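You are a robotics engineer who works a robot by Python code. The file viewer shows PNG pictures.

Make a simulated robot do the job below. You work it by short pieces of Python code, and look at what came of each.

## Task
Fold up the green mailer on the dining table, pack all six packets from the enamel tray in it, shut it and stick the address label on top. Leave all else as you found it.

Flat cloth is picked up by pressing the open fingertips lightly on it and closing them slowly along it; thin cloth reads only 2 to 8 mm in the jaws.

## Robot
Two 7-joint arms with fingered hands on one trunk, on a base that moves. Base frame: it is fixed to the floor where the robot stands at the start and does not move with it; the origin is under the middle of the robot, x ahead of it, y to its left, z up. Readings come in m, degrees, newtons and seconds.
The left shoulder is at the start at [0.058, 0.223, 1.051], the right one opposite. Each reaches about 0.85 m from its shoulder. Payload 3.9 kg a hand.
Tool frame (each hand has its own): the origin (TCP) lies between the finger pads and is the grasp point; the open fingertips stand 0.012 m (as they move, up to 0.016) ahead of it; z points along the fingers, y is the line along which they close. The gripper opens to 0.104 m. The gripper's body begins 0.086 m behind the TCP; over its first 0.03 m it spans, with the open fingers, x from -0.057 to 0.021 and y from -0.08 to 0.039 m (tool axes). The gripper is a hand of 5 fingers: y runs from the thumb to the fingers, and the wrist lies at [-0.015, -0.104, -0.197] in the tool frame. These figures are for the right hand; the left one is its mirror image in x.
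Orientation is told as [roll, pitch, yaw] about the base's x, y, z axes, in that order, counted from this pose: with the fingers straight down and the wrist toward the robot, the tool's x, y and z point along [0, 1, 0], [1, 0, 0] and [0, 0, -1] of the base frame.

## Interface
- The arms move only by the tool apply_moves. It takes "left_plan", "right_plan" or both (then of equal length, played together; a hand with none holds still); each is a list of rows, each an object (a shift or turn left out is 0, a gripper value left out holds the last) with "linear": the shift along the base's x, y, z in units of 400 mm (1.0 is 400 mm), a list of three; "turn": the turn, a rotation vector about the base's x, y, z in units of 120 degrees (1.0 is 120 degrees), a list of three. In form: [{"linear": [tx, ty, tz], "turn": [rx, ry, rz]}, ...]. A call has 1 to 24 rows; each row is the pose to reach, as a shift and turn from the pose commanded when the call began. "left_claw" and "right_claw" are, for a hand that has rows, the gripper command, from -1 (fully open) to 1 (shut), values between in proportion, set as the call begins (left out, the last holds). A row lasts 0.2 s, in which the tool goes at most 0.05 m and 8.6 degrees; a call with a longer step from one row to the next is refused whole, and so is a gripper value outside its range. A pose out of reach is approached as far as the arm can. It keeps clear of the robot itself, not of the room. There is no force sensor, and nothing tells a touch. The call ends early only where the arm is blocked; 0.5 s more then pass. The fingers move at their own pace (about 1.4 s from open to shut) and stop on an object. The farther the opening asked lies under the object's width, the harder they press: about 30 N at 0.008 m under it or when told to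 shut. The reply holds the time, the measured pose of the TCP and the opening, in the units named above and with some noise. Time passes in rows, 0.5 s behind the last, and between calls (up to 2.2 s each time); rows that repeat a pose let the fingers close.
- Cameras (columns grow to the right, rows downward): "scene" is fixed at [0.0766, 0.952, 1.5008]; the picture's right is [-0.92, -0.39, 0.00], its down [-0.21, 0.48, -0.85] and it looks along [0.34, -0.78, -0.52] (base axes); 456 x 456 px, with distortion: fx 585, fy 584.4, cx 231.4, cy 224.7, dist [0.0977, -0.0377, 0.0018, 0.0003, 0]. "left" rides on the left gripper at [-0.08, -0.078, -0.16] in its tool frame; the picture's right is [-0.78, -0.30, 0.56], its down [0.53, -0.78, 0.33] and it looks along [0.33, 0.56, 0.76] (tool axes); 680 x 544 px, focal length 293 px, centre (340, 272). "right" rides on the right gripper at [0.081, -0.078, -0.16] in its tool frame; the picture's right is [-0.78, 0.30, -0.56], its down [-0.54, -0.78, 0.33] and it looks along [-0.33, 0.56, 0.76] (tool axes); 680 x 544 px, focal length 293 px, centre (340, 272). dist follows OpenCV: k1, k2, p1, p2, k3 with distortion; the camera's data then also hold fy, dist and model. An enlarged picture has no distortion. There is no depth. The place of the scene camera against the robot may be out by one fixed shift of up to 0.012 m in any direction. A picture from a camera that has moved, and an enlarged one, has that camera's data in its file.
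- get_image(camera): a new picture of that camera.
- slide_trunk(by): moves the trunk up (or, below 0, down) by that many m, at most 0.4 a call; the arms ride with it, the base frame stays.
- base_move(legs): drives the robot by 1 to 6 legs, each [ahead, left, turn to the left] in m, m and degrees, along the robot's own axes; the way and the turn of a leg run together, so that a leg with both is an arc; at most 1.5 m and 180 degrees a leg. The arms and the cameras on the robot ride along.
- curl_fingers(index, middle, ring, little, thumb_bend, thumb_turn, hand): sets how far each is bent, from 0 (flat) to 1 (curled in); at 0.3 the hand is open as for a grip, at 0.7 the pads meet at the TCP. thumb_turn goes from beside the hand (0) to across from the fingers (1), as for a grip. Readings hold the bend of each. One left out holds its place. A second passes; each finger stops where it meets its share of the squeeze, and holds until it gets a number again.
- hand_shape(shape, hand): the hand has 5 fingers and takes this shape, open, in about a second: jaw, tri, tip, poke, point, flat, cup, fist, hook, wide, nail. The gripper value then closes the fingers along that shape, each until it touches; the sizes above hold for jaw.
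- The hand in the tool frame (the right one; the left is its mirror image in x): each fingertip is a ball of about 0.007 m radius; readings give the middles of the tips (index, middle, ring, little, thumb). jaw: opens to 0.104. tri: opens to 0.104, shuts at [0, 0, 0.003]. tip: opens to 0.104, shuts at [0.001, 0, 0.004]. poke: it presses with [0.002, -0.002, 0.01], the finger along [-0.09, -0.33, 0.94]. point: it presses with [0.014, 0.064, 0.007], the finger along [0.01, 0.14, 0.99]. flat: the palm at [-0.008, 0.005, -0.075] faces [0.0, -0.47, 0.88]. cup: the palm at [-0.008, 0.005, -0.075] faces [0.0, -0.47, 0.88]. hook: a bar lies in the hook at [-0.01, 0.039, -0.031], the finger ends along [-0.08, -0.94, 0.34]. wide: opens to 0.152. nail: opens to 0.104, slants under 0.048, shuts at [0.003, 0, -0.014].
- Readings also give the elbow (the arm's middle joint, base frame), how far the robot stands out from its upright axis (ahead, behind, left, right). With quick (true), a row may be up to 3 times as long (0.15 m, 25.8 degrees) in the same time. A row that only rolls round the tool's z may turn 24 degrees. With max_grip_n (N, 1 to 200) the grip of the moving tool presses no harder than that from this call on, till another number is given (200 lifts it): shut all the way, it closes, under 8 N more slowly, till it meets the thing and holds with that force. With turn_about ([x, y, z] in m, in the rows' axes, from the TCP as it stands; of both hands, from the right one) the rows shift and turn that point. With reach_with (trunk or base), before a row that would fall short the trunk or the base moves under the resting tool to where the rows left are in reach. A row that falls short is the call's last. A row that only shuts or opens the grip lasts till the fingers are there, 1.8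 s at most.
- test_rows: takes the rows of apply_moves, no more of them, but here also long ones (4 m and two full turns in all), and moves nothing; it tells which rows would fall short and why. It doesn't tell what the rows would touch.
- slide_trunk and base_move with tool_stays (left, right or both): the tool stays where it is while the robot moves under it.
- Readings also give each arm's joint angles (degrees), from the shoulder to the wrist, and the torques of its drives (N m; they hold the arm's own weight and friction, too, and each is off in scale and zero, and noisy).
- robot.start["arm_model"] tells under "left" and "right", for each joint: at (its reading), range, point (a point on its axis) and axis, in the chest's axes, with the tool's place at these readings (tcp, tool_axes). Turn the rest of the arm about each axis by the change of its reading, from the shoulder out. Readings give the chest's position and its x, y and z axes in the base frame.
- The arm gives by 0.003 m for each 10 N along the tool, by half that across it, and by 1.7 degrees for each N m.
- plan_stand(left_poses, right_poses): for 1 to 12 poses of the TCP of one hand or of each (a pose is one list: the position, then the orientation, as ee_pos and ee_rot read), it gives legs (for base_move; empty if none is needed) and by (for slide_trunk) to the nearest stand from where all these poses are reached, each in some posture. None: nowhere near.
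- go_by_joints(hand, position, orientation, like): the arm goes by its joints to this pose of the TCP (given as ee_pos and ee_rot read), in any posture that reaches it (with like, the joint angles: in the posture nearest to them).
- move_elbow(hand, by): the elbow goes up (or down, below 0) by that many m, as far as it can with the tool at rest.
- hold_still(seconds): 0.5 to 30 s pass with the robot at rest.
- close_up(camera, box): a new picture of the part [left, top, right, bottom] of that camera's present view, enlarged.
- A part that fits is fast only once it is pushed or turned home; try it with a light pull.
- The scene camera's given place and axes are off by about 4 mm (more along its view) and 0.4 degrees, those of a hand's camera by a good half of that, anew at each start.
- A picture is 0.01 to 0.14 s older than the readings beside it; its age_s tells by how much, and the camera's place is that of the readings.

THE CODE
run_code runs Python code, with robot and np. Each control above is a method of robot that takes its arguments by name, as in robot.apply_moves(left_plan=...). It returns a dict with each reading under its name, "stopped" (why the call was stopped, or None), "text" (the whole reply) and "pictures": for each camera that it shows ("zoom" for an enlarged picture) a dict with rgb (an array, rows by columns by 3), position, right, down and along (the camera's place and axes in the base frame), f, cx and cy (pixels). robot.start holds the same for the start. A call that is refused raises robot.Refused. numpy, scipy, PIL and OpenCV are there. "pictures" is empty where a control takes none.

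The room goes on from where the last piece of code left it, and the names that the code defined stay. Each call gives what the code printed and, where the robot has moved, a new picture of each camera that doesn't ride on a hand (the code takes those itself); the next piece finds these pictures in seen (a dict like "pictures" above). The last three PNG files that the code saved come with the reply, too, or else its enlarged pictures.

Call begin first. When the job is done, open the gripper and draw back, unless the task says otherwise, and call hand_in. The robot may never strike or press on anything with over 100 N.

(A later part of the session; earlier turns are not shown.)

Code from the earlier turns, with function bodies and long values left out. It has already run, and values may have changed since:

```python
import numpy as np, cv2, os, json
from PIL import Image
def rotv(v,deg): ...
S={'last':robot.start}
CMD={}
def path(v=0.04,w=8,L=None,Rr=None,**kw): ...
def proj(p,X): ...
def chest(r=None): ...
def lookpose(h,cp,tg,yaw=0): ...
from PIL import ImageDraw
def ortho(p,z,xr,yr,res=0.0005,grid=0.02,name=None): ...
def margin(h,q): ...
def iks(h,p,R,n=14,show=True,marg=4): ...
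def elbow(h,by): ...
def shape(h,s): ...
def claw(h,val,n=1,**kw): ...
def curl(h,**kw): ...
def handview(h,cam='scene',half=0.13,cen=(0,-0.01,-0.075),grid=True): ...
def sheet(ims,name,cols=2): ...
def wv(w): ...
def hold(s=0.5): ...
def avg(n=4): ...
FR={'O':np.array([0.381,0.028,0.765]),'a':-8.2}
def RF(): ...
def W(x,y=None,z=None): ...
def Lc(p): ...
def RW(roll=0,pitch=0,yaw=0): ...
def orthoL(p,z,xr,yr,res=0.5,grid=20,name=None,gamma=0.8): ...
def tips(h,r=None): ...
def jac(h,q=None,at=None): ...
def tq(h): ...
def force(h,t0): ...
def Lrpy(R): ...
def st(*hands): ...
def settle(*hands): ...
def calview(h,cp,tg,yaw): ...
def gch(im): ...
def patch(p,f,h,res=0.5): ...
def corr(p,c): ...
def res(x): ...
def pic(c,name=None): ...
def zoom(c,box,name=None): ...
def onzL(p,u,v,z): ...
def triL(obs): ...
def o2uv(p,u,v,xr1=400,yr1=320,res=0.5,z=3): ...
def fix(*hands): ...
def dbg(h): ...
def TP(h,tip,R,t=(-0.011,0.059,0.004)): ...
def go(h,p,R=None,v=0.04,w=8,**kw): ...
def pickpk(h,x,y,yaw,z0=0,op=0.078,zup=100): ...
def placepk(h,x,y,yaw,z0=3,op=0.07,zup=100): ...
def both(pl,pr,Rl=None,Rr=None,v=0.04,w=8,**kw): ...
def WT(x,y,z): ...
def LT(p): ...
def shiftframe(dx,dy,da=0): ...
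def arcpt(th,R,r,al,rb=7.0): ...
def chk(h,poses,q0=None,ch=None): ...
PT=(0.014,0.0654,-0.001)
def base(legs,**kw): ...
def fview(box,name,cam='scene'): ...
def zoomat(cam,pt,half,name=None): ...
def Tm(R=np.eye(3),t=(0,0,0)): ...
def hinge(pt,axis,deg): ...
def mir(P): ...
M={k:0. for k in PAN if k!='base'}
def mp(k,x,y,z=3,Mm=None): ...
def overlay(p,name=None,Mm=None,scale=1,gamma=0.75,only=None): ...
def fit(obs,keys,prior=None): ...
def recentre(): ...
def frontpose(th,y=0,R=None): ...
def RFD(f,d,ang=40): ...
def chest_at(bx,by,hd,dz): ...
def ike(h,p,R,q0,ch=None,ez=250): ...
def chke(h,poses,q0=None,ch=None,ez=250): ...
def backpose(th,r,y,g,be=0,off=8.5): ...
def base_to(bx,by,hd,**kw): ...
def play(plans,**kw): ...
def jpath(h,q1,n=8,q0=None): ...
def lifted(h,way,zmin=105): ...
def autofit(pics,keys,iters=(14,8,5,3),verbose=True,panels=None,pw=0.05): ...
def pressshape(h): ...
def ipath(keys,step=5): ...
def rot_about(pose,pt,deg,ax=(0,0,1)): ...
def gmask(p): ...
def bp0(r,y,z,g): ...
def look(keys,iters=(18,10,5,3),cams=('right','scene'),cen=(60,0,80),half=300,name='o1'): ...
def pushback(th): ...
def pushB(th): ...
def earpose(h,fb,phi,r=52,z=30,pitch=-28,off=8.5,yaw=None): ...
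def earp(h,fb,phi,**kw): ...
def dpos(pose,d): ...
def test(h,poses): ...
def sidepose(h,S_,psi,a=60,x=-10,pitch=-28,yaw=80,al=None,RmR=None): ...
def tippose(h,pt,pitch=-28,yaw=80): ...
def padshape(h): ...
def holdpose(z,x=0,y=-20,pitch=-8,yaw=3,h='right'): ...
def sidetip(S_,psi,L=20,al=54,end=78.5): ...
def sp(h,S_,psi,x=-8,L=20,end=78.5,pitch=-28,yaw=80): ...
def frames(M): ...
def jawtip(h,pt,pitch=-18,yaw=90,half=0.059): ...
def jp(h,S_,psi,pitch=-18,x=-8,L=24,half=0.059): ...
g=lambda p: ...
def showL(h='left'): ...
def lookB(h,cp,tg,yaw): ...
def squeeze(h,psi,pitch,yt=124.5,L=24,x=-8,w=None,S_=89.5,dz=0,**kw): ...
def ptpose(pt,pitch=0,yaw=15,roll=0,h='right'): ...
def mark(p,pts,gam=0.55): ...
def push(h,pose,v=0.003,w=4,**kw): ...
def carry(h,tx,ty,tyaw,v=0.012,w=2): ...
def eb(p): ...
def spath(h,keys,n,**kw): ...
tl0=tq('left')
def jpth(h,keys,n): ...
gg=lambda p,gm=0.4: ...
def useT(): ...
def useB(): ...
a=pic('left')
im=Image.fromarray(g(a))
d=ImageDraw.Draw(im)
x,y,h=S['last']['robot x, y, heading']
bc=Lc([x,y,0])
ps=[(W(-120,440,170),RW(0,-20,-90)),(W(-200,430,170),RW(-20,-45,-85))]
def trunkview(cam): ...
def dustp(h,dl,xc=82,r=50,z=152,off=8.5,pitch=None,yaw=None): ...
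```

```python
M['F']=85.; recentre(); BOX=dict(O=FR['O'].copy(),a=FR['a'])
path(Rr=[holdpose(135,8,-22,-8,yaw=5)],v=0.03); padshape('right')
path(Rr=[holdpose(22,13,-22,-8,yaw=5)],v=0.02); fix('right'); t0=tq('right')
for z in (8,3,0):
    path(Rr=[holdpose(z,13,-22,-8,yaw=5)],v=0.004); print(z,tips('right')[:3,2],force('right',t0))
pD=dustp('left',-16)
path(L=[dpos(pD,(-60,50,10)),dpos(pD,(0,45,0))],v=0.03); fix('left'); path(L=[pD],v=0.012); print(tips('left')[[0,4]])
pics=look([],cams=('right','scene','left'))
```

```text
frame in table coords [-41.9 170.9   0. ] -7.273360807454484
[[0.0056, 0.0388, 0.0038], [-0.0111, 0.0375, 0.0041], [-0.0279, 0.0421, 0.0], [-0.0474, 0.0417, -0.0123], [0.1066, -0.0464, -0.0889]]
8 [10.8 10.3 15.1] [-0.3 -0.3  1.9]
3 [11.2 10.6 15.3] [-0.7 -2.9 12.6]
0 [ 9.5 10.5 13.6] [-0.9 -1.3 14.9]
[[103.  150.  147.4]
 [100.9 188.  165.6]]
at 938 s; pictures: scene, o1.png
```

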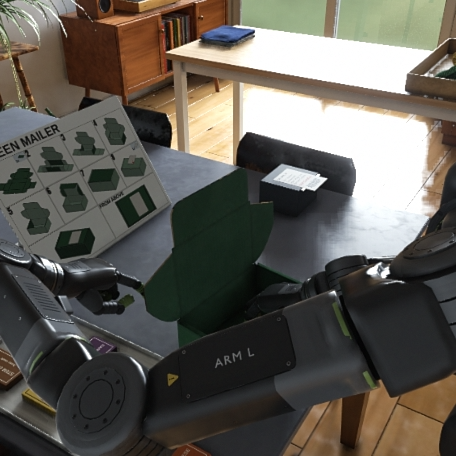

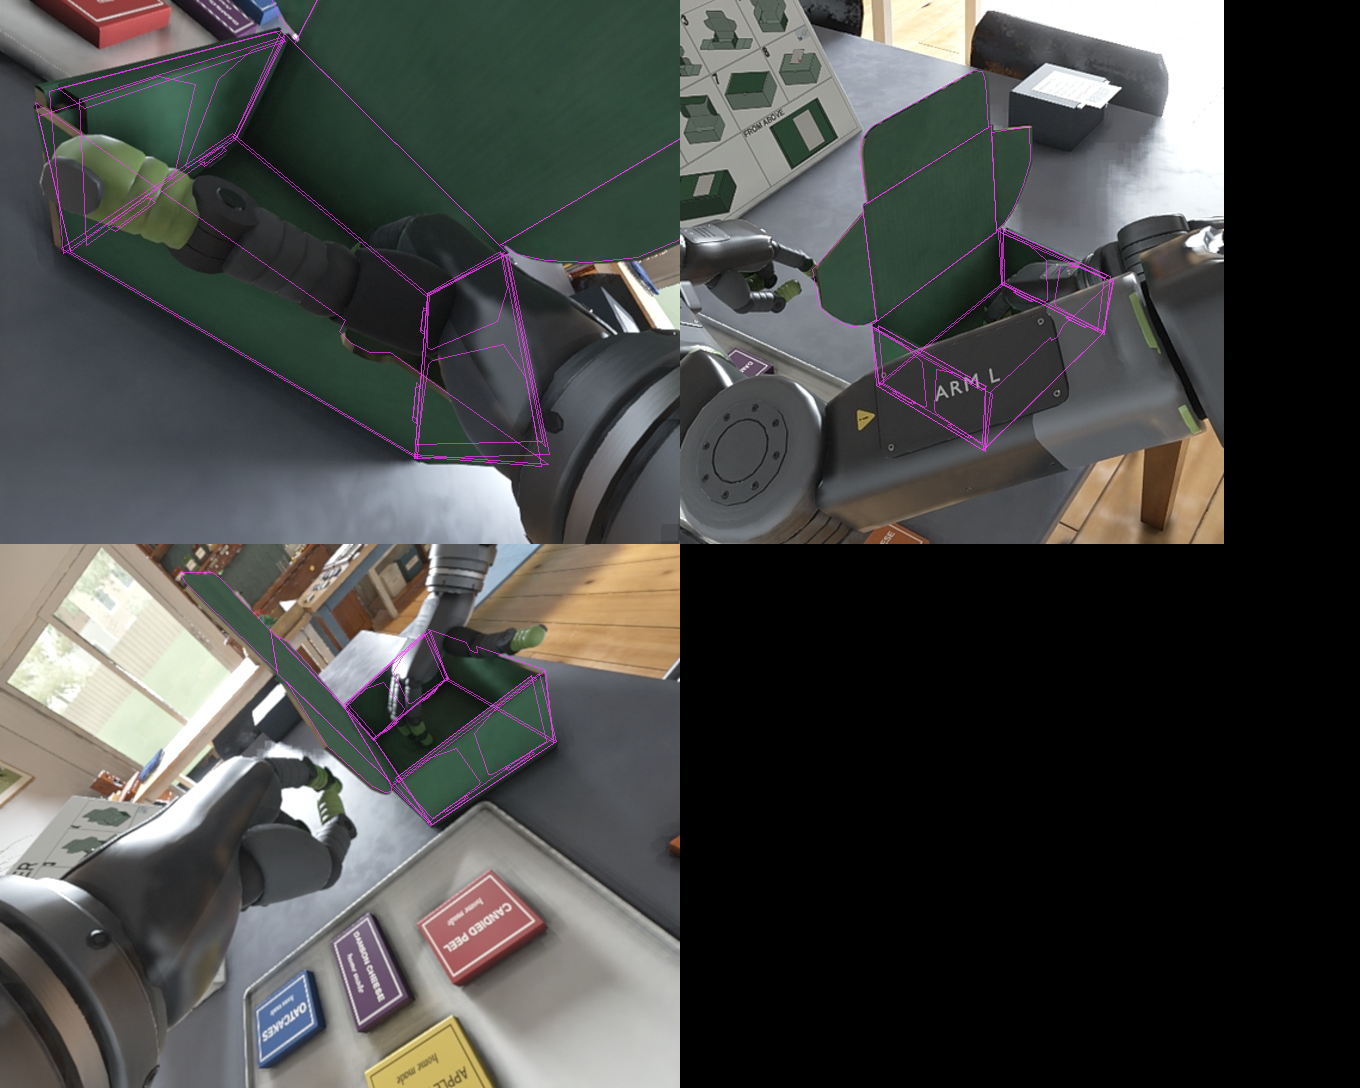

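```python
def dsw(h,d,xcs=((-16,0,20,60,90,130),(82,76,63,61,66,78)),**kw):
    return dustp(h,d,xc=np.interp(d,*xcs),r=np.interp(d,[-16,10],[50,54]),z=155,**kw)
play({'left':[dsw('left',d) for d in np.linspace(-12,50,16)]}); print(tips('left')[0],force('right',t0))
M.update(DL=48.,lid=8.,B=89.)
pics=look(['x','y','yaw','B','lid','DL'],cams=('right','scene','left'))
```

```text
[ 24.7 143.3 155.1] [-0.3 -2.  15.8]
{'x': -0.2, 'y': 1.6, 'yaw': -0.2, 'B': 91.7, 'lid': 6.8, 'DL': 43.9} n 784 med 1.08
at 942 s; pictures: scene, o1.png
```

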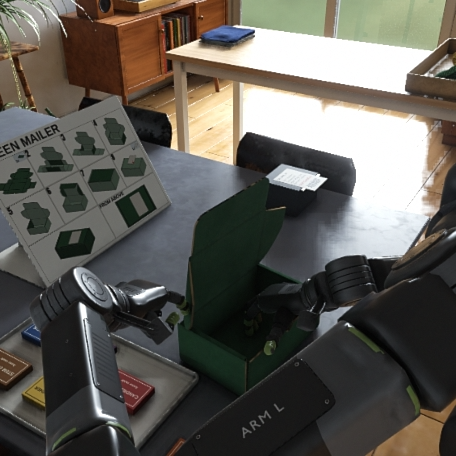

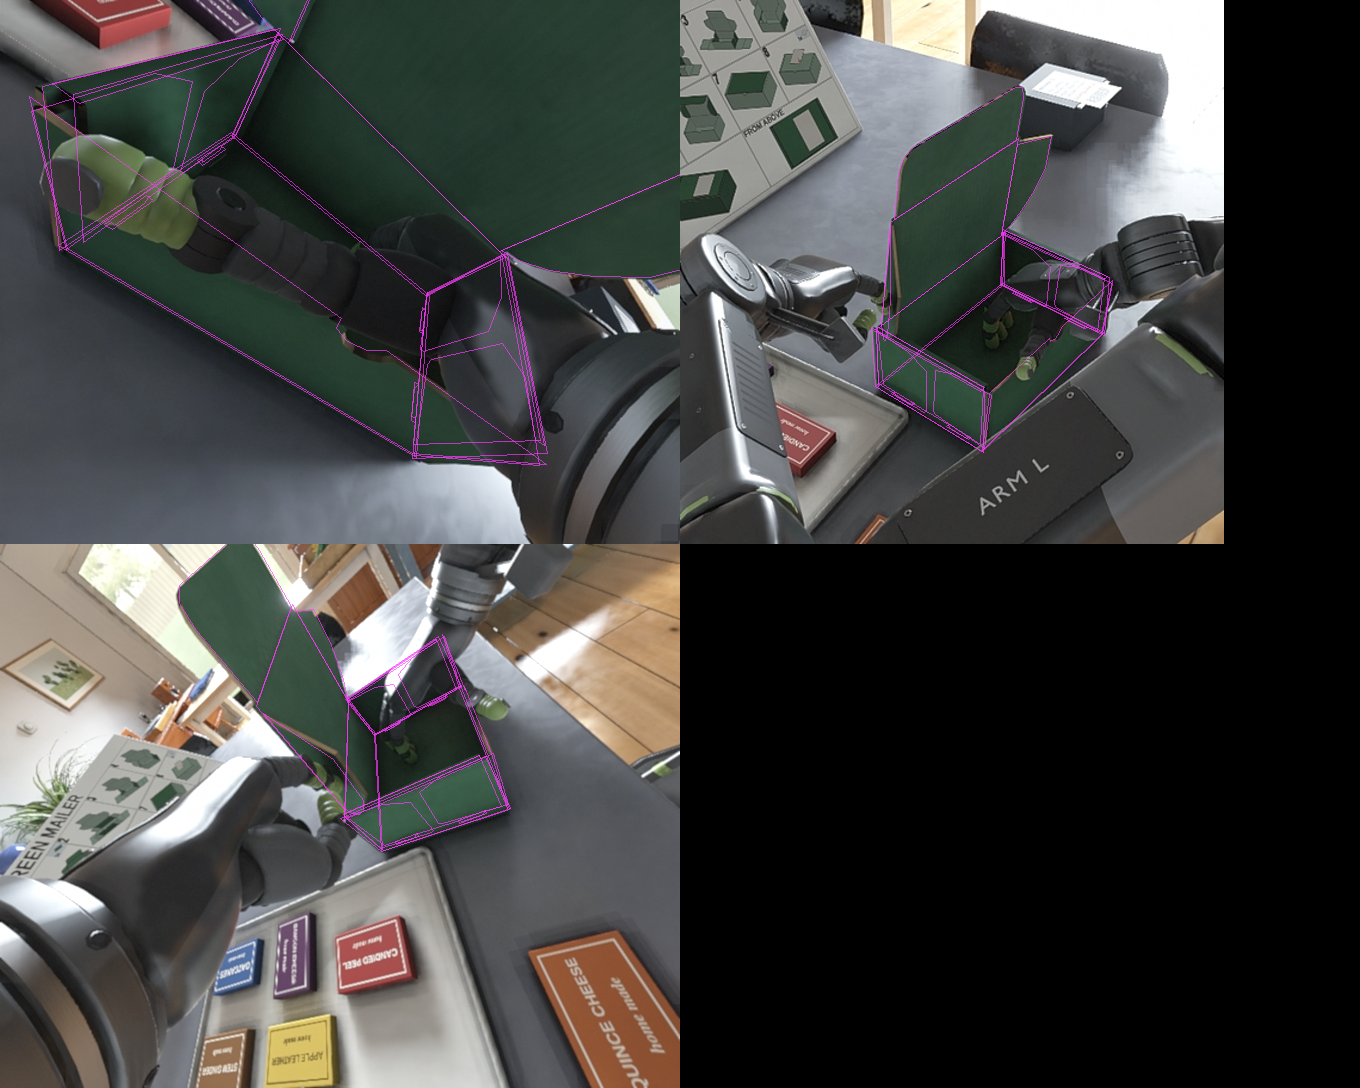

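```python
XC=((-16,0,20,60,90,130),(82,76,63,59,61,72))
play({'left':[dsw('left',d,XC) for d in np.linspace(54,96,9)]}); print(tips('left')[0],force('right',t0))
M.update(DL=92.,lid=6.)
pics=look(['x','y','yaw','B','lid','DL'],cams=('right','scene','left'))
```

```text
[  5.  106.1 152.7] [ 0.1 -2.3 15.7]
{'x': 0.0, 'y': 1.6, 'yaw': -0.1, 'B': 92.1, 'lid': 4.0, 'DL': 96.3} n 745 med 0.92
at 944 s; pictures: scene, o1.png
```

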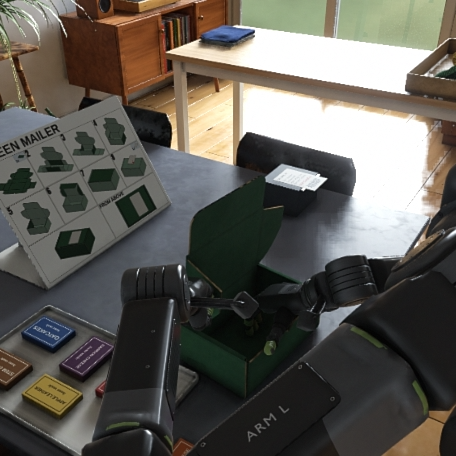

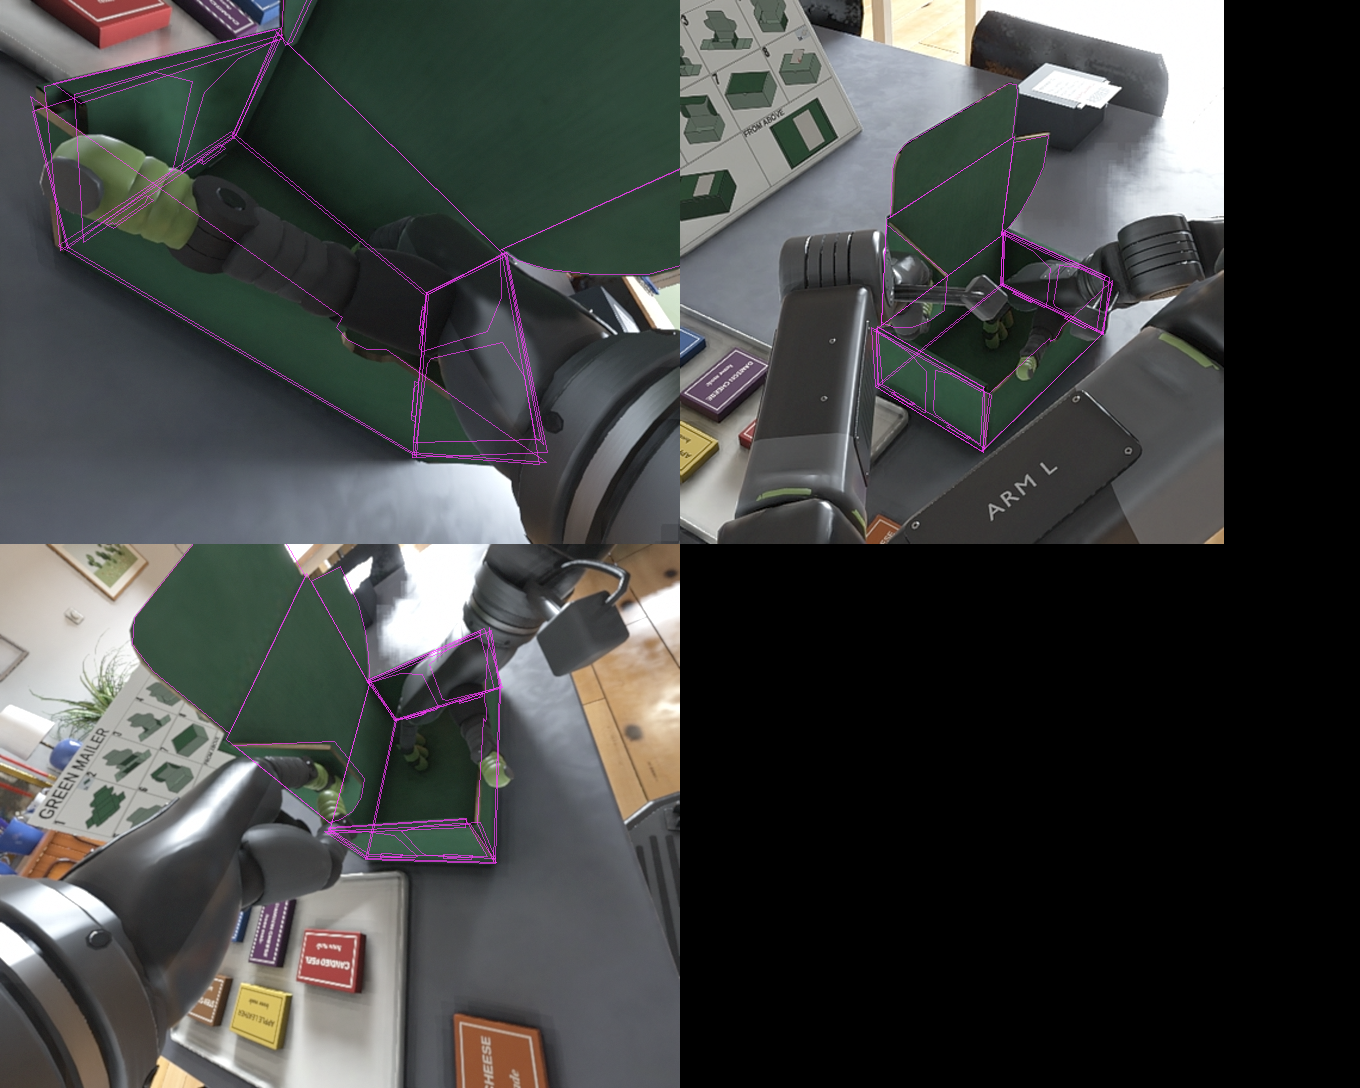

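```python
XC=((-16,0,20,60,96,130),(82,76,63,59,63,76))
play({'left':[dsw('left',d,XC) for d in np.linspace(100,128,7)]}); print(tips('left')[0],force('right',t0))
M.update(DL=126.,lid=0.)
pics=look(['B','lid','DL'],cams=('right','scene','left'),name='o2')
play({'left':[dsw('left',d,XC) for d in np.linspace(122,62,8)]})
M.update(DL=85.)
pics=look(['B','lid','DL'],cams=('right','scene','left'))
```

```text
[ 25.4  78.  153.6] [-0.1 -2.3 15.8]
{'B': 91.5, 'lid': -3.3, 'DL': 285.1} n 618 med 0.86
{'B': 91.9, 'lid': -2.0, 'DL': 90.4} n 766 med 1.07
at 948 s; pictures: scene, o2.png, o1.png
```

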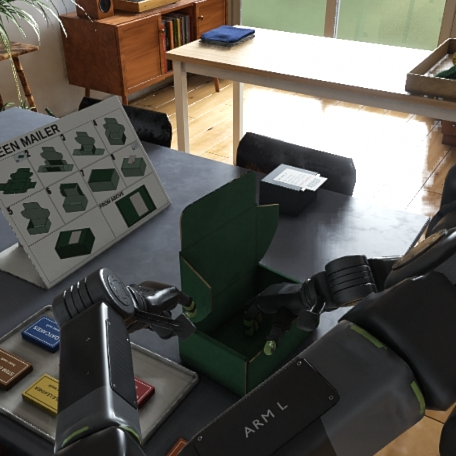

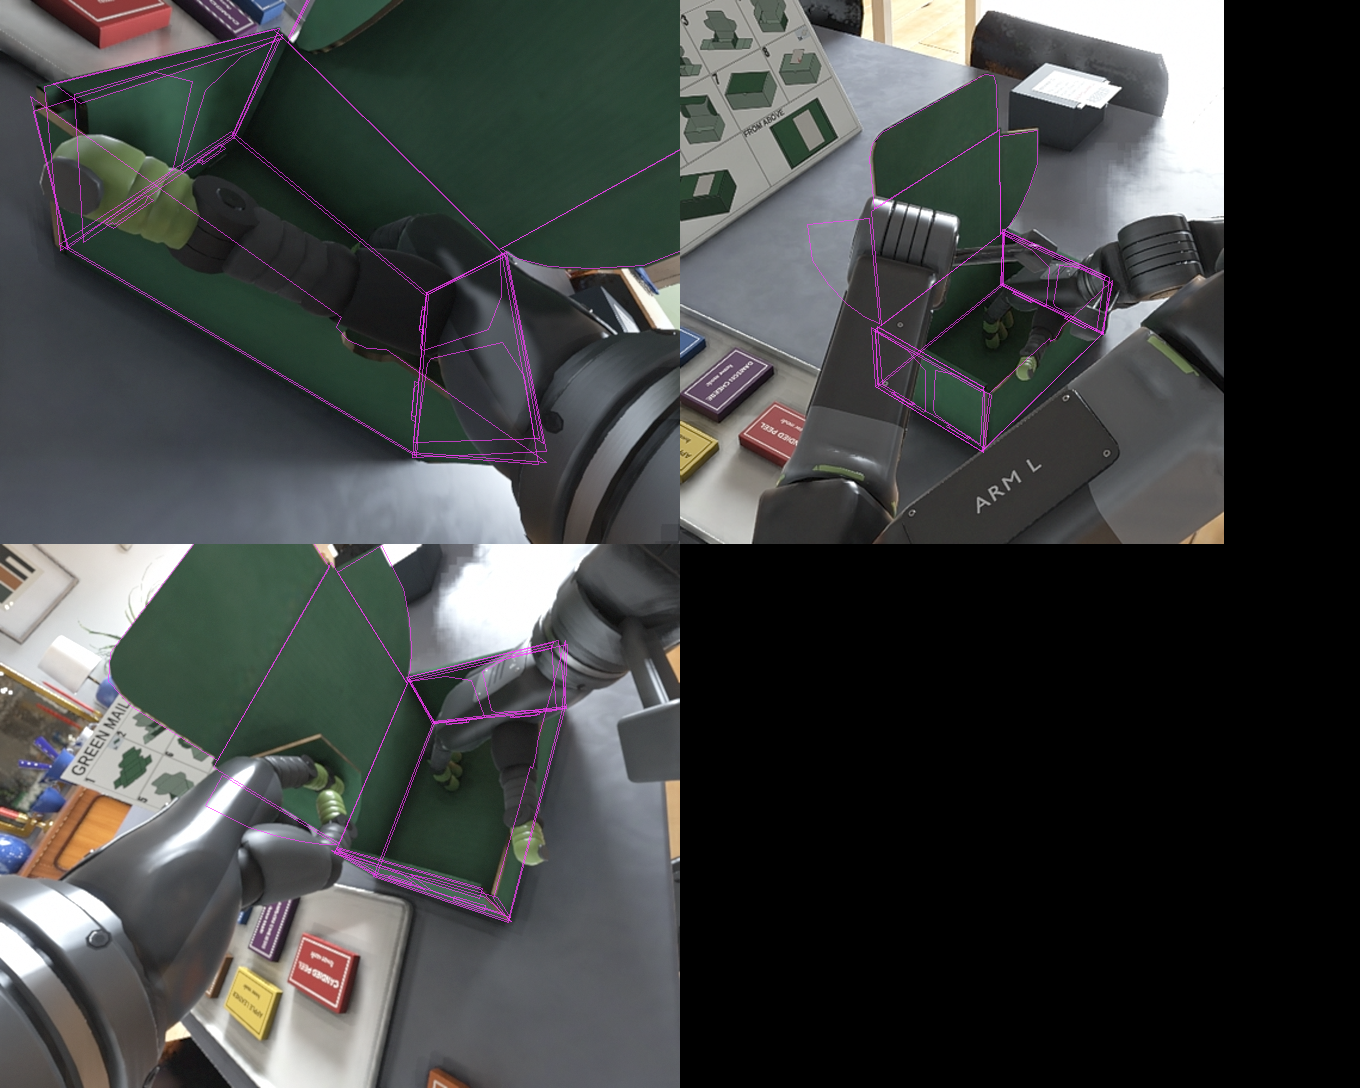

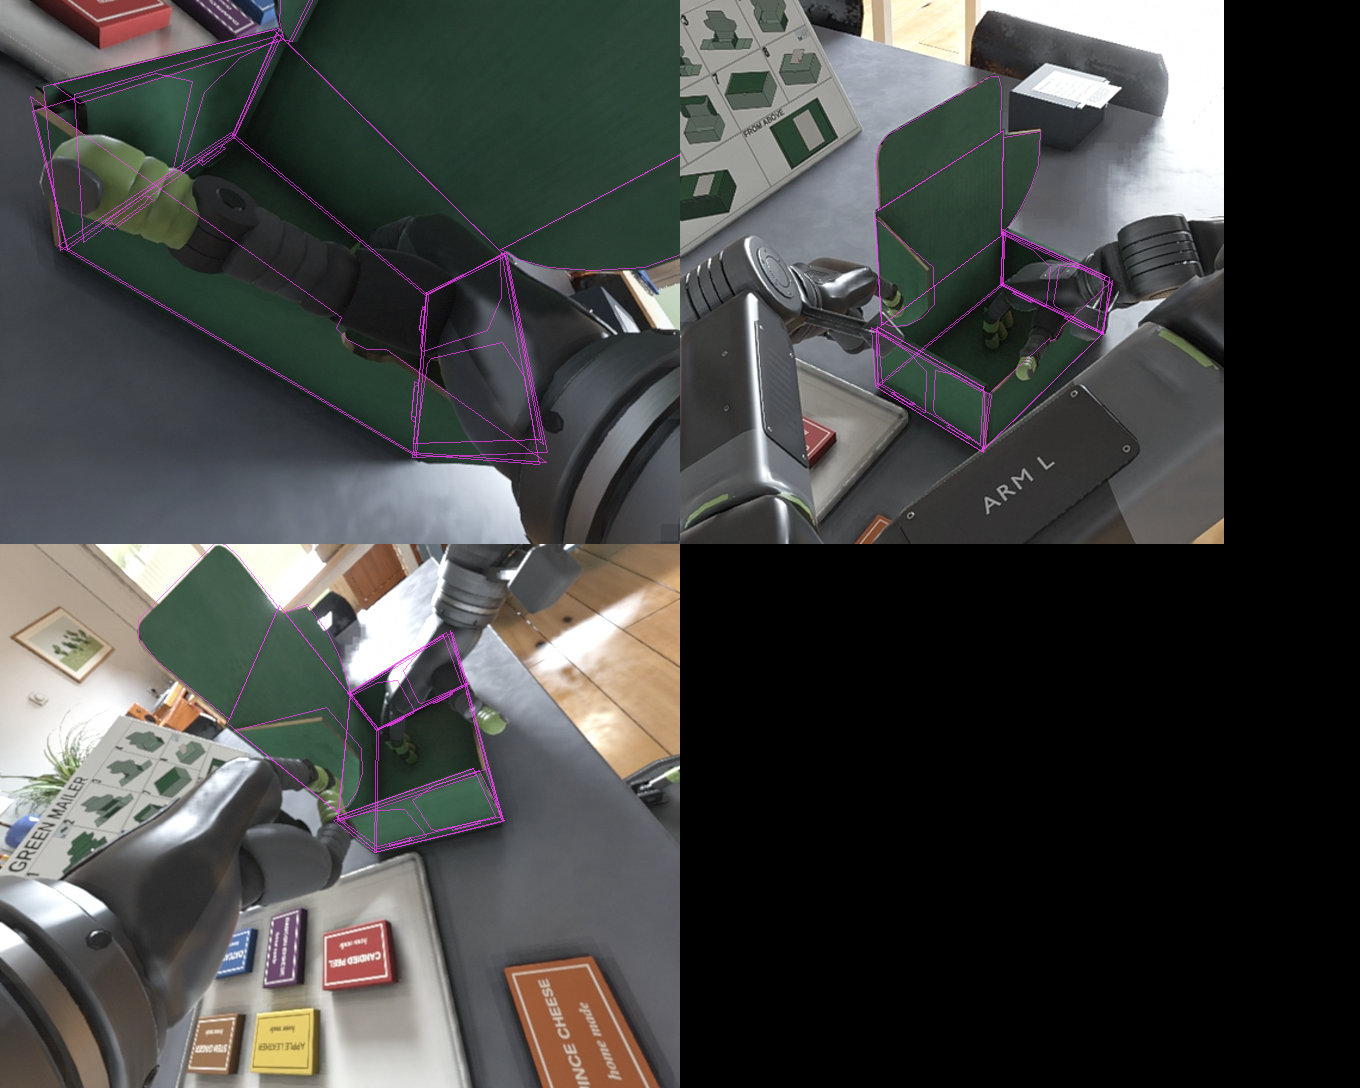

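```python
a=zoomat('left',(40,106,190),50); c=zoomat('scene',(40,106,190),60)
sheet([g(a),g(c)],'o1')
for dl in (78,82,86,90):
    M['DL']=dl; P=W(mp('DL',260,174,1.5)); print(dl,proj(a,P).round(),proj(c,P).round())
P=W(mp('DL',284,102,1.5)); print('root',proj(a,P).round(),proj(c,P).round())
```

```text
78 [[502. 222.]] [[314. 314.]]
82 [[510. 199.]] [[329. 306.]]
86 [[516. 178.]] [[343. 298.]]
90 [[520. 158.]] [[356. 289.]]
root [[140. 250.]] [[148. 113.]]
at 948 s; pictures: o1.png
```

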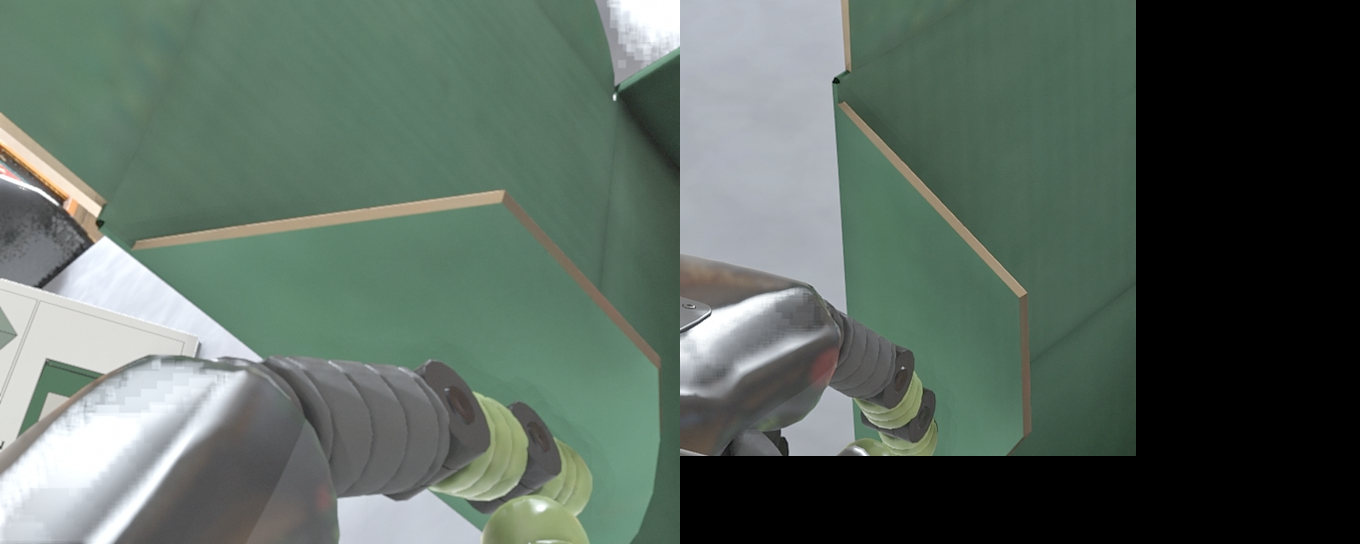

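```python
play({'left':[dsw('left',d,XC) for d in list(np.linspace(72,128,9))+[131,133]]}); print(tips('left')[0])
play({'left':[dsw('left',d,XC) for d in np.linspace(125,62,8)]})
a=zoomat('left',(40,106,190),50); c=zoomat('scene',(40,106,190),60)
sheet([g(a),g(c)],'o2')
for dl in (82,86,90):
    M['DL']=dl; P=W(mp('DL',260,174,1.5)); Q=W(mp('DL',284,102,1.5)); print(dl,(proj(a,P)-proj(a,Q)).round(),(proj(c,P)-proj(c,Q)).round())
M['DL']=85.
path(L=[(W(-40,210,170),RW(0,-10,-60))],Rr=[dpos(CMD['right'],(0,0,14))],v=0.02)
path(Rr=[dpos(CMD['right'],(0,0,125))],v=0.03); shape('right','point')
path(Rr=[(W(-60,-150,170),RW(0,-10,45)),(W(-10,-250,160),RW(0,-15,70))],v=0.04)
pics=look(['x','y','yaw','B','lid'],cams=('right','scene','left'))
```

```text
[ 28.1  73.6 151.7]
82 [[367. -51.]] [[181. 194.]]
86 [[373. -73.]] [[196. 185.]]
90 [[377. -93.]] [[209. 176.]]
{'x': -0.3, 'y': -1.1, 'yaw': -0.2, 'B': 90.5, 'lid': -0.6} n 1221 med 0.89
at 960 s; pictures: scene, o2.png, o1.png
```

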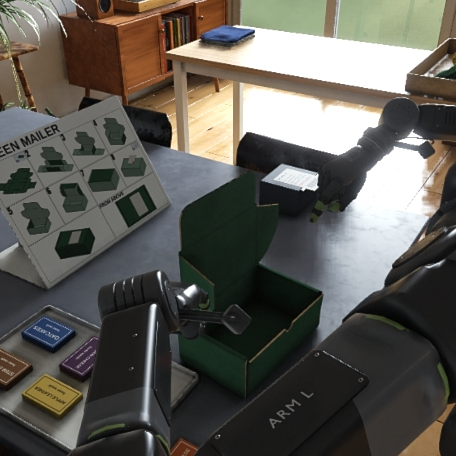

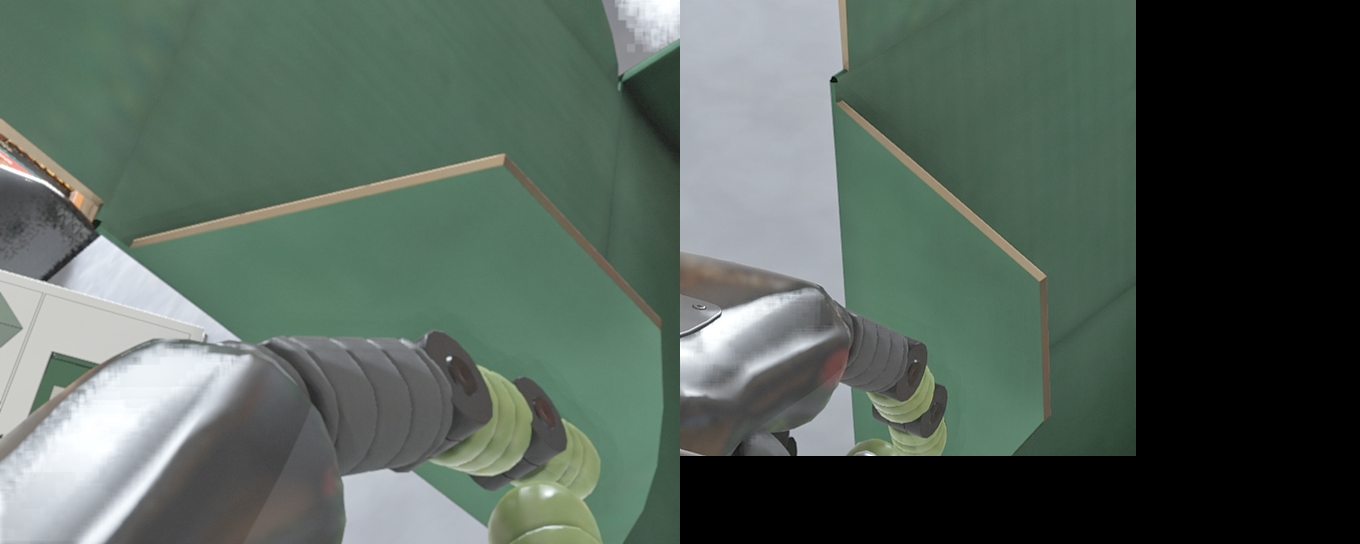

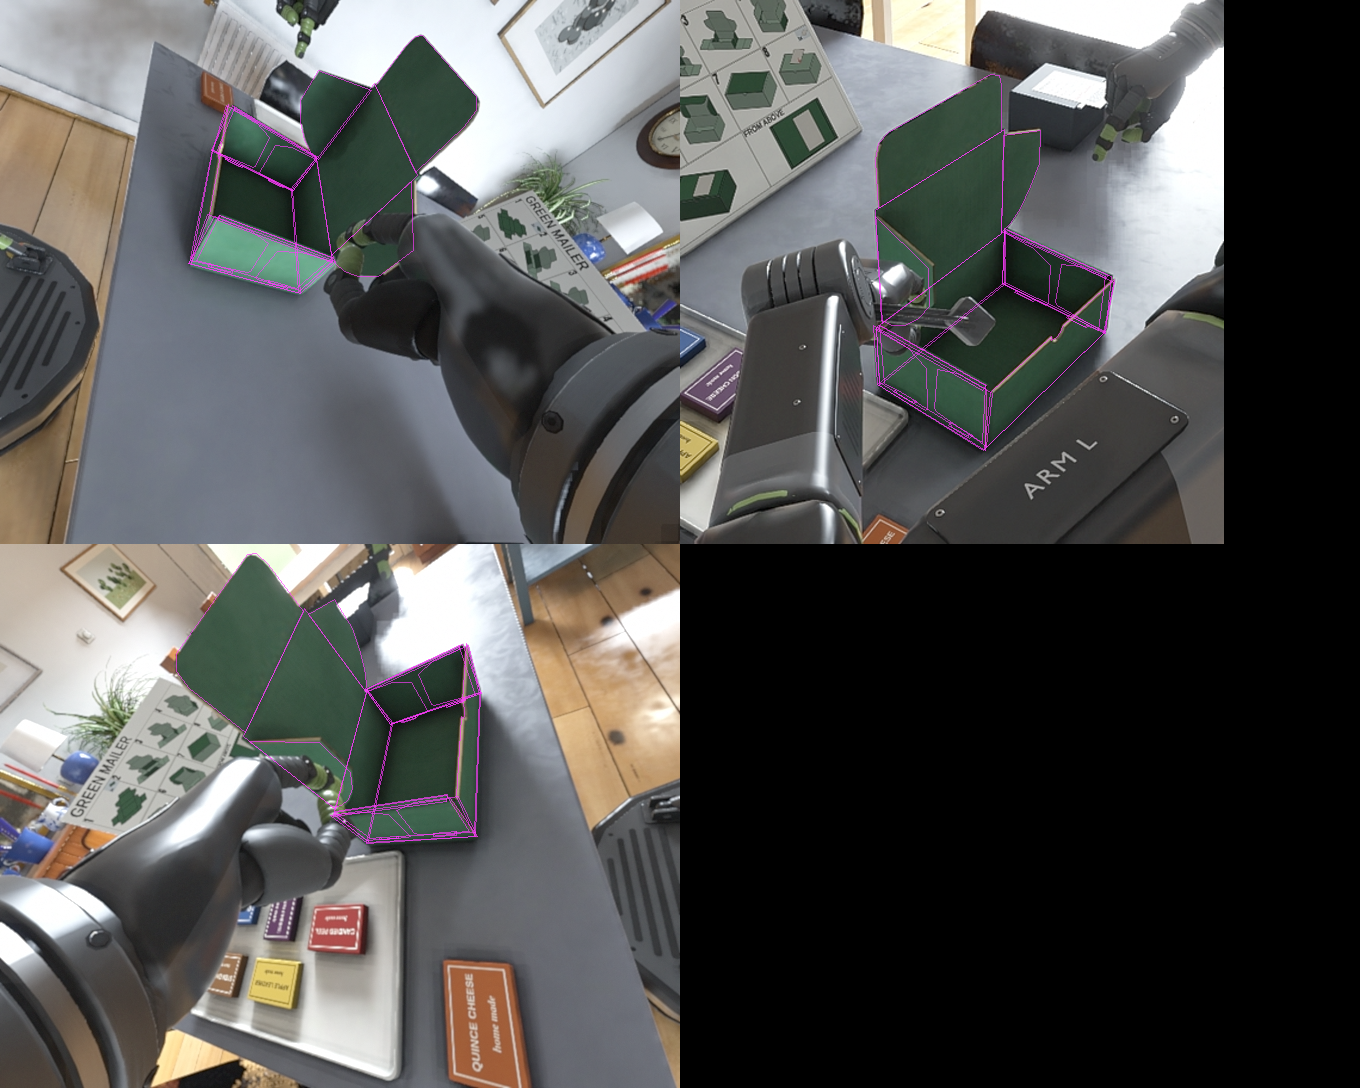

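```python
M['DL']=88.
path(L=[(W(-110,190,170),RW(0,-8,-45)),(W(-110,40,140),RW(0,-8,-10))],v=0.035); padshape('left')
path(L=[holdpose(130,8,16,-8,yaw=5,h='left')],v=0.03)
path(L=[holdpose(22,13,16,-8,yaw=5,h='left')],v=0.02); fix('left'); tl0=tq('left')
for z in (8,3,0):
    path(L=[holdpose(z,13,16,-8,yaw=5,h='left')],v=0.004); print(z,tips('left')[:3,2],force('left',tl0))
XC=((-16,0,20,60,96,130),(74,70,61,59,63,76))
pD=dsw('right',-16,XC)
path(Rr=[dpos(pD,(-60,-50,10)),dpos(pD,(0,-45,0))],v=0.03); fix('right'); path(Rr=[pD],v=0.012); print(tips('right')[[0,4]])
pics=look(['x','y','yaw','B','lid'],cams=('right','scene','left'))
```

```text
STOPPED: left off by 156 mm, 38 deg | ['left hand out of reach, approached as far as the arm can: row 3 (row 3: joint 4 at its end (1 is at the shoulder); short by 0.015 m and 3.0 degrees)', "left joints allow a turn about the tool's z of: [230.0, 0.0]"]
Traceback (most recent call last):
  File "code174", line 2, in <module>
    path(L=[(W(-110,190,170),RW(0,-8,-45)),(W(-110,40,140),RW(0,-8,-10))],v=0.035); padshape('left')
    ~~~~^^^^^^^^^^^^^^^^^^^^^^^^^^^^^^^^^^^^^^^^^^^^^^^^^^^^^^^^^^^^^^^^^^^^^^^^^^
  File "code4", line 53, in path
    return play(plans,**kw)
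  File "code52", line 13, in play
    print('STOPPED:',bad,'|',[l for l in r['text'].split('\n') if not l.startswith(('left_','right_','time','trunk','robot x','stands','chest'))]); sync(r,list(plans)); raise RuntimeError('move cut short')
                                                                                                                                                                         ^^^^^^^^^^^^^^^^^^^^^^^^^^^^^^^^^^^^
RuntimeError: move cut short
at 962 s; pictures: scene
```

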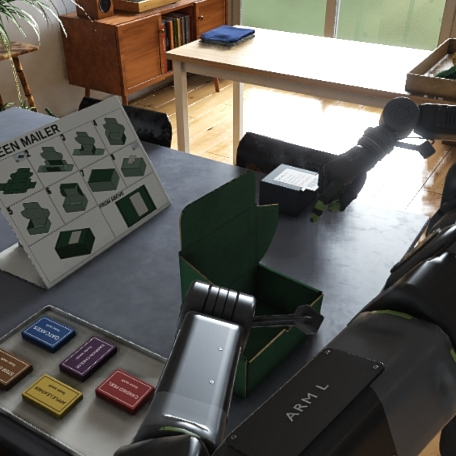

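```python
st('left')
base_to(-470,0,0,tool_stays='both')
ps=[(W(-100,170,150),RW(0,-6,-40)),(W(-100,40,130),RW(0,-6,-10))]
chk('left',ps)
path(L=ps,v=0.035); padshape('left')
path(L=[holdpose(110,8,16,-8,yaw=5,h='left')],v=0.03)
path(L=[holdpose(40,13,16,-8,yaw=5,h='left')],v=0.02)
base_to(-400,-20,0,tool_stays='both'); st()
pics=look(['x','y','yaw','B','lid'],cams=('right','left'))
```

```text
L tcp [-97.3 192.8 169.9] rpy [  0.2  -8.5 -47.8] err [0. 0. 0.] w 0.0958 bend [0.29, 1.0, 1.0, 1.0, 0.98, 0.87] q [ 34  86 -53 144  58 -36  18]
base [-0.0804, 0.3196, -15.6] None chest [-486.9   -3.1  432.4]
   [-100.  170.  150.] [ 37.  66. -51. 134.  50. -54.  25.] 10 0.0 elbow [-351.1  515.1  320.4]
   [-100.   40.  130.] [ 44.  29. -70. 132.  12. -98.  68.] 12 0.0 elbow [-241.2  362.9  218.9]
[[-0.0057, 0.0381, 0.0038], [0.0106, 0.0392, 0.0041], [0.0276, 0.042, 0.0001], [0.0469, 0.0399, -0.0115], [-0.1069, -0.0457, -0.09]]
base [-0.0306, 0.2891, -15.8] None chest [-425.7  -19.9  434.4]
L tcp [-29.1  16.8  41. ] rpy [ 0.3 -7.8 -5.2] err [0. 0. 0.] w 0.1468 bend [0.46, 0.46, 0.44, 0.45, 0.0, 0.03] q [ 29  26 -69 120  -6 -87  68]
R tcp [  -8.9 -250.3  159.6] rpy [  0.1 -15.5  69.6] err [0. 0. 0.] w 0.096 bend [0.29, 1.0, 1.0, 1.0, 0.98, 0.87] q [ 24  66 -29 111 105 -56 -49]
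{'x': 0.6, 'y': -2.5, 'yaw': -0.3, 'B': 88.9, 'lid': 2.5} n 484 med 0.85
at 974 s; pictures: scene, o1.png
```

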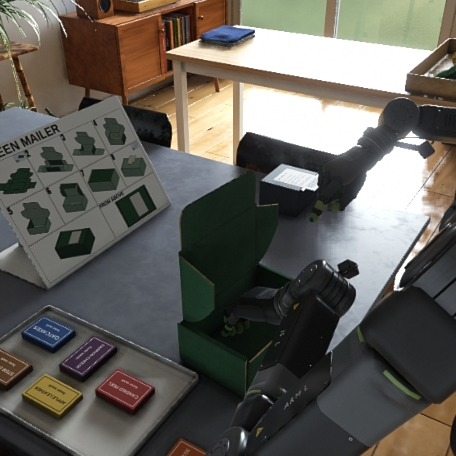

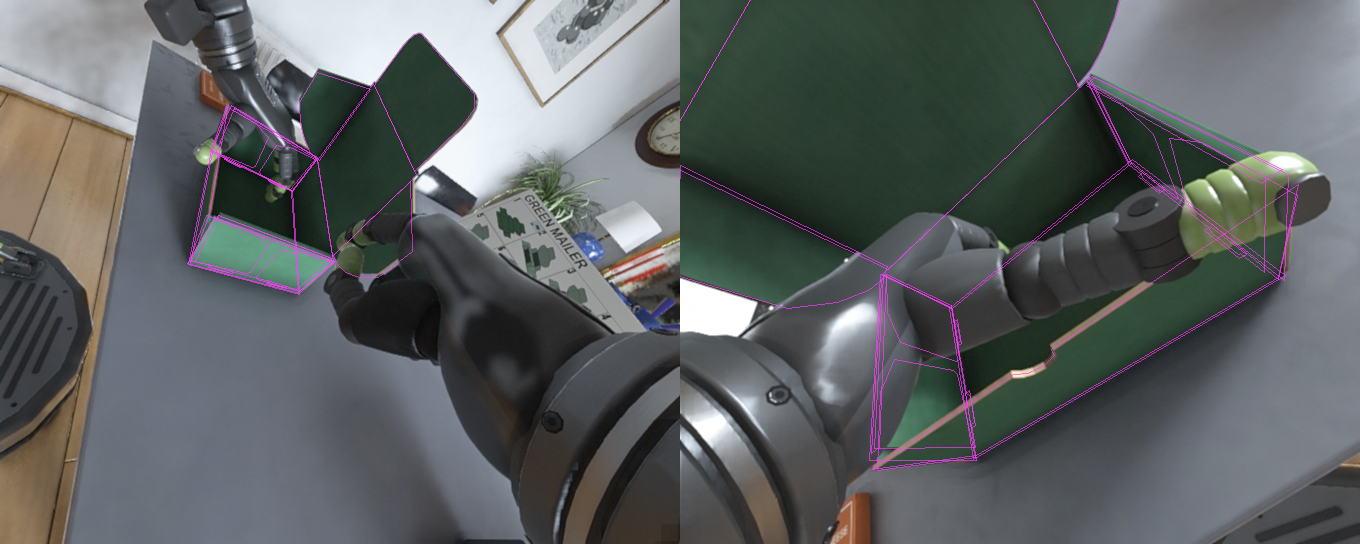

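```python
M.update(y=-1.8,B=90.,lid=0.5); recentre(); BOX=dict(O=FR['O'].copy(),a=FR['a'])
path(L=[holdpose(22,13,16,-8,yaw=5,h='left')],v=0.02); fix('left'); tl0=tq('left')
for z in (8,3,0):
    path(L=[holdpose(z,13,16,-8,yaw=5,h='left')],v=0.004); print(z,tips('left')[:3,2],force('left',tl0))
XC=((-16,0,20,60,96,130),(74,70,61,59,63,76))
pD=dsw('right',-16,XC)
path(Rr=[dpos(pD,(-60,-50,10)),dpos(pD,(0,-45,0))],v=0.03); fix('right'); path(Rr=[pD],v=0.012); print(tips('right')[[0,4]])
pics=look([],cams=('right','scene'),name='o2')
play({'right':[dsw('right',d,XC) for d in np.linspace(-12,60,17)]}); print(tips('right')[0],force('left',tl0))
M.update(DR=58.,lid=7.,B=91.5)
pics=look(['x','y','yaw','B','lid','DR'],cams=('right','scene','left'))
```

```text
frame in table coords [-41.6 169.    0. ] -7.61280035037036
8 [10.9  9.9 14.7] [ 2.8 -0.3  0.8]
3 [10.6 11.4 14.5] [ 0.3 -2.3  9.7]
0 [11.1 10.5 15.2] [-0.5  0.9 15.4]
[[  93.7 -151.1  151.8]
 [  92.9 -187.6  169.6]]
[  14.9 -138.9  153. ] [ 1.4 -5.2 14.9]
{'x': -1.9, 'y': 1.0, 'yaw': -0.1, 'B': 90.8, 'lid': 8.2, 'DR': 55.7} n 753 med 0.96
at 987 s; pictures: scene, o2.png, o1.png
```

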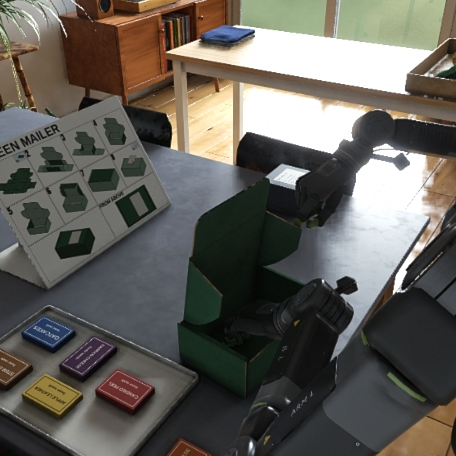

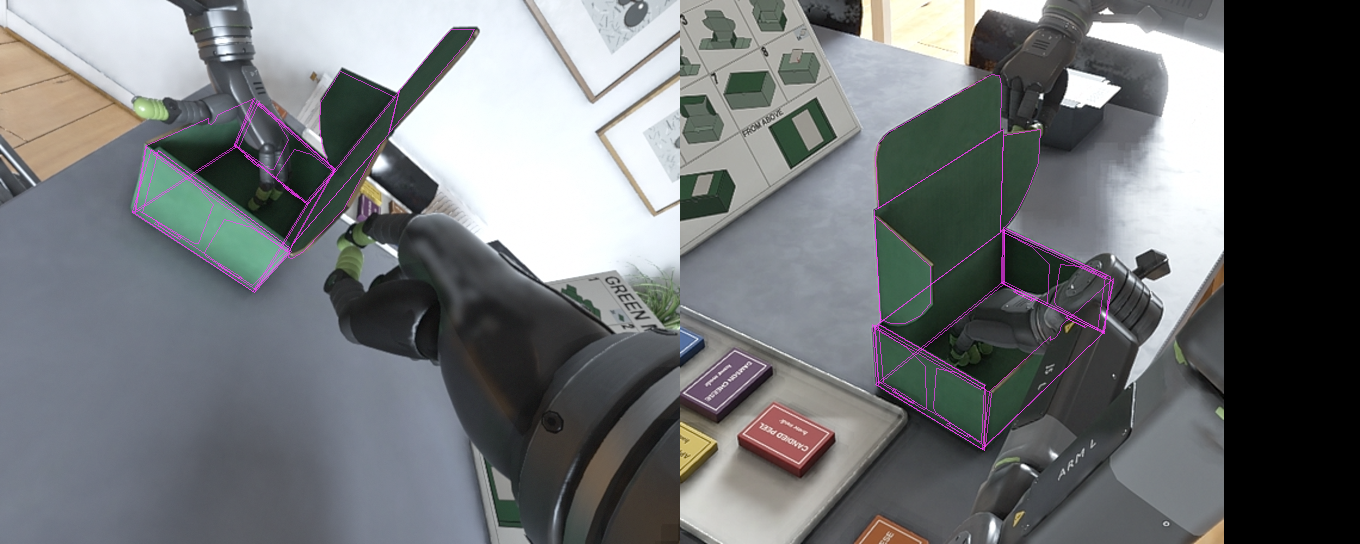

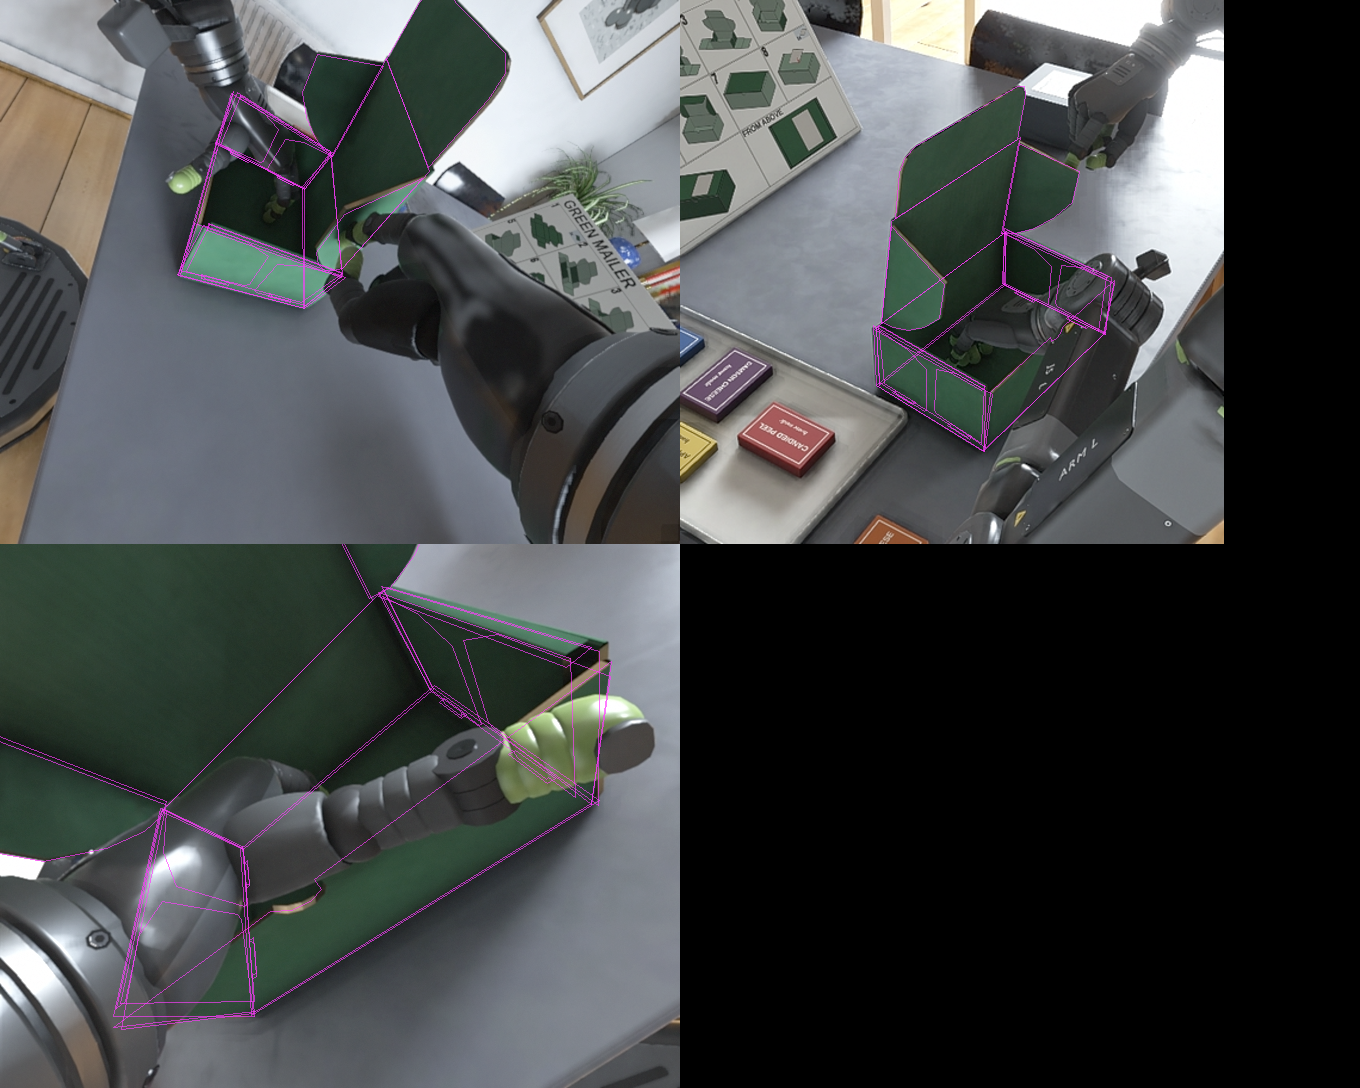

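```python
play({'right':[dsw('right',d,XC) for d in np.linspace(65,131,15)]}); print(tips('right')[0],force('left',tl0))
play({'right':[dsw('right',d,XC) for d in np.linspace(124,62,8)]})
M.update(DR=86.,lid=-1.,x=0.,y=0.)
pics=look(['x','y','B','lid'],cams=('right','scene'))
a=zoomat('right',(40,-106,190),50); c=zoomat('scene',(40,-106,190),60)
sheet([g(a),g(c)],'o2')
for dl in (78,82,86,90):
    M['DR']=dl; P=W(mp('DR',260,-174,1.5)); Q=W(mp('DR',284,-102,1.5)); print(dl,(proj(a,P)-proj(a,Q)).round(),(proj(c,P)-proj(c,Q)).round())
```

```text
[ 26.6 -73.1 155.1] [ 1.6 -4.4 14.7]
{'x': -1.8, 'y': 0.8, 'B': 90.4, 'lid': -0.2} n 642 med 0.98
78 [[-362.  -27.]] [[248. 143.]]
82 [[-369.  -50.]] [[240. 152.]]
86 [[-375.  -71.]] [[231. 161.]]
90 [[-379.  -91.]] [[221. 169.]]
at 993 s; pictures: scene, o1.png, o2.png
```

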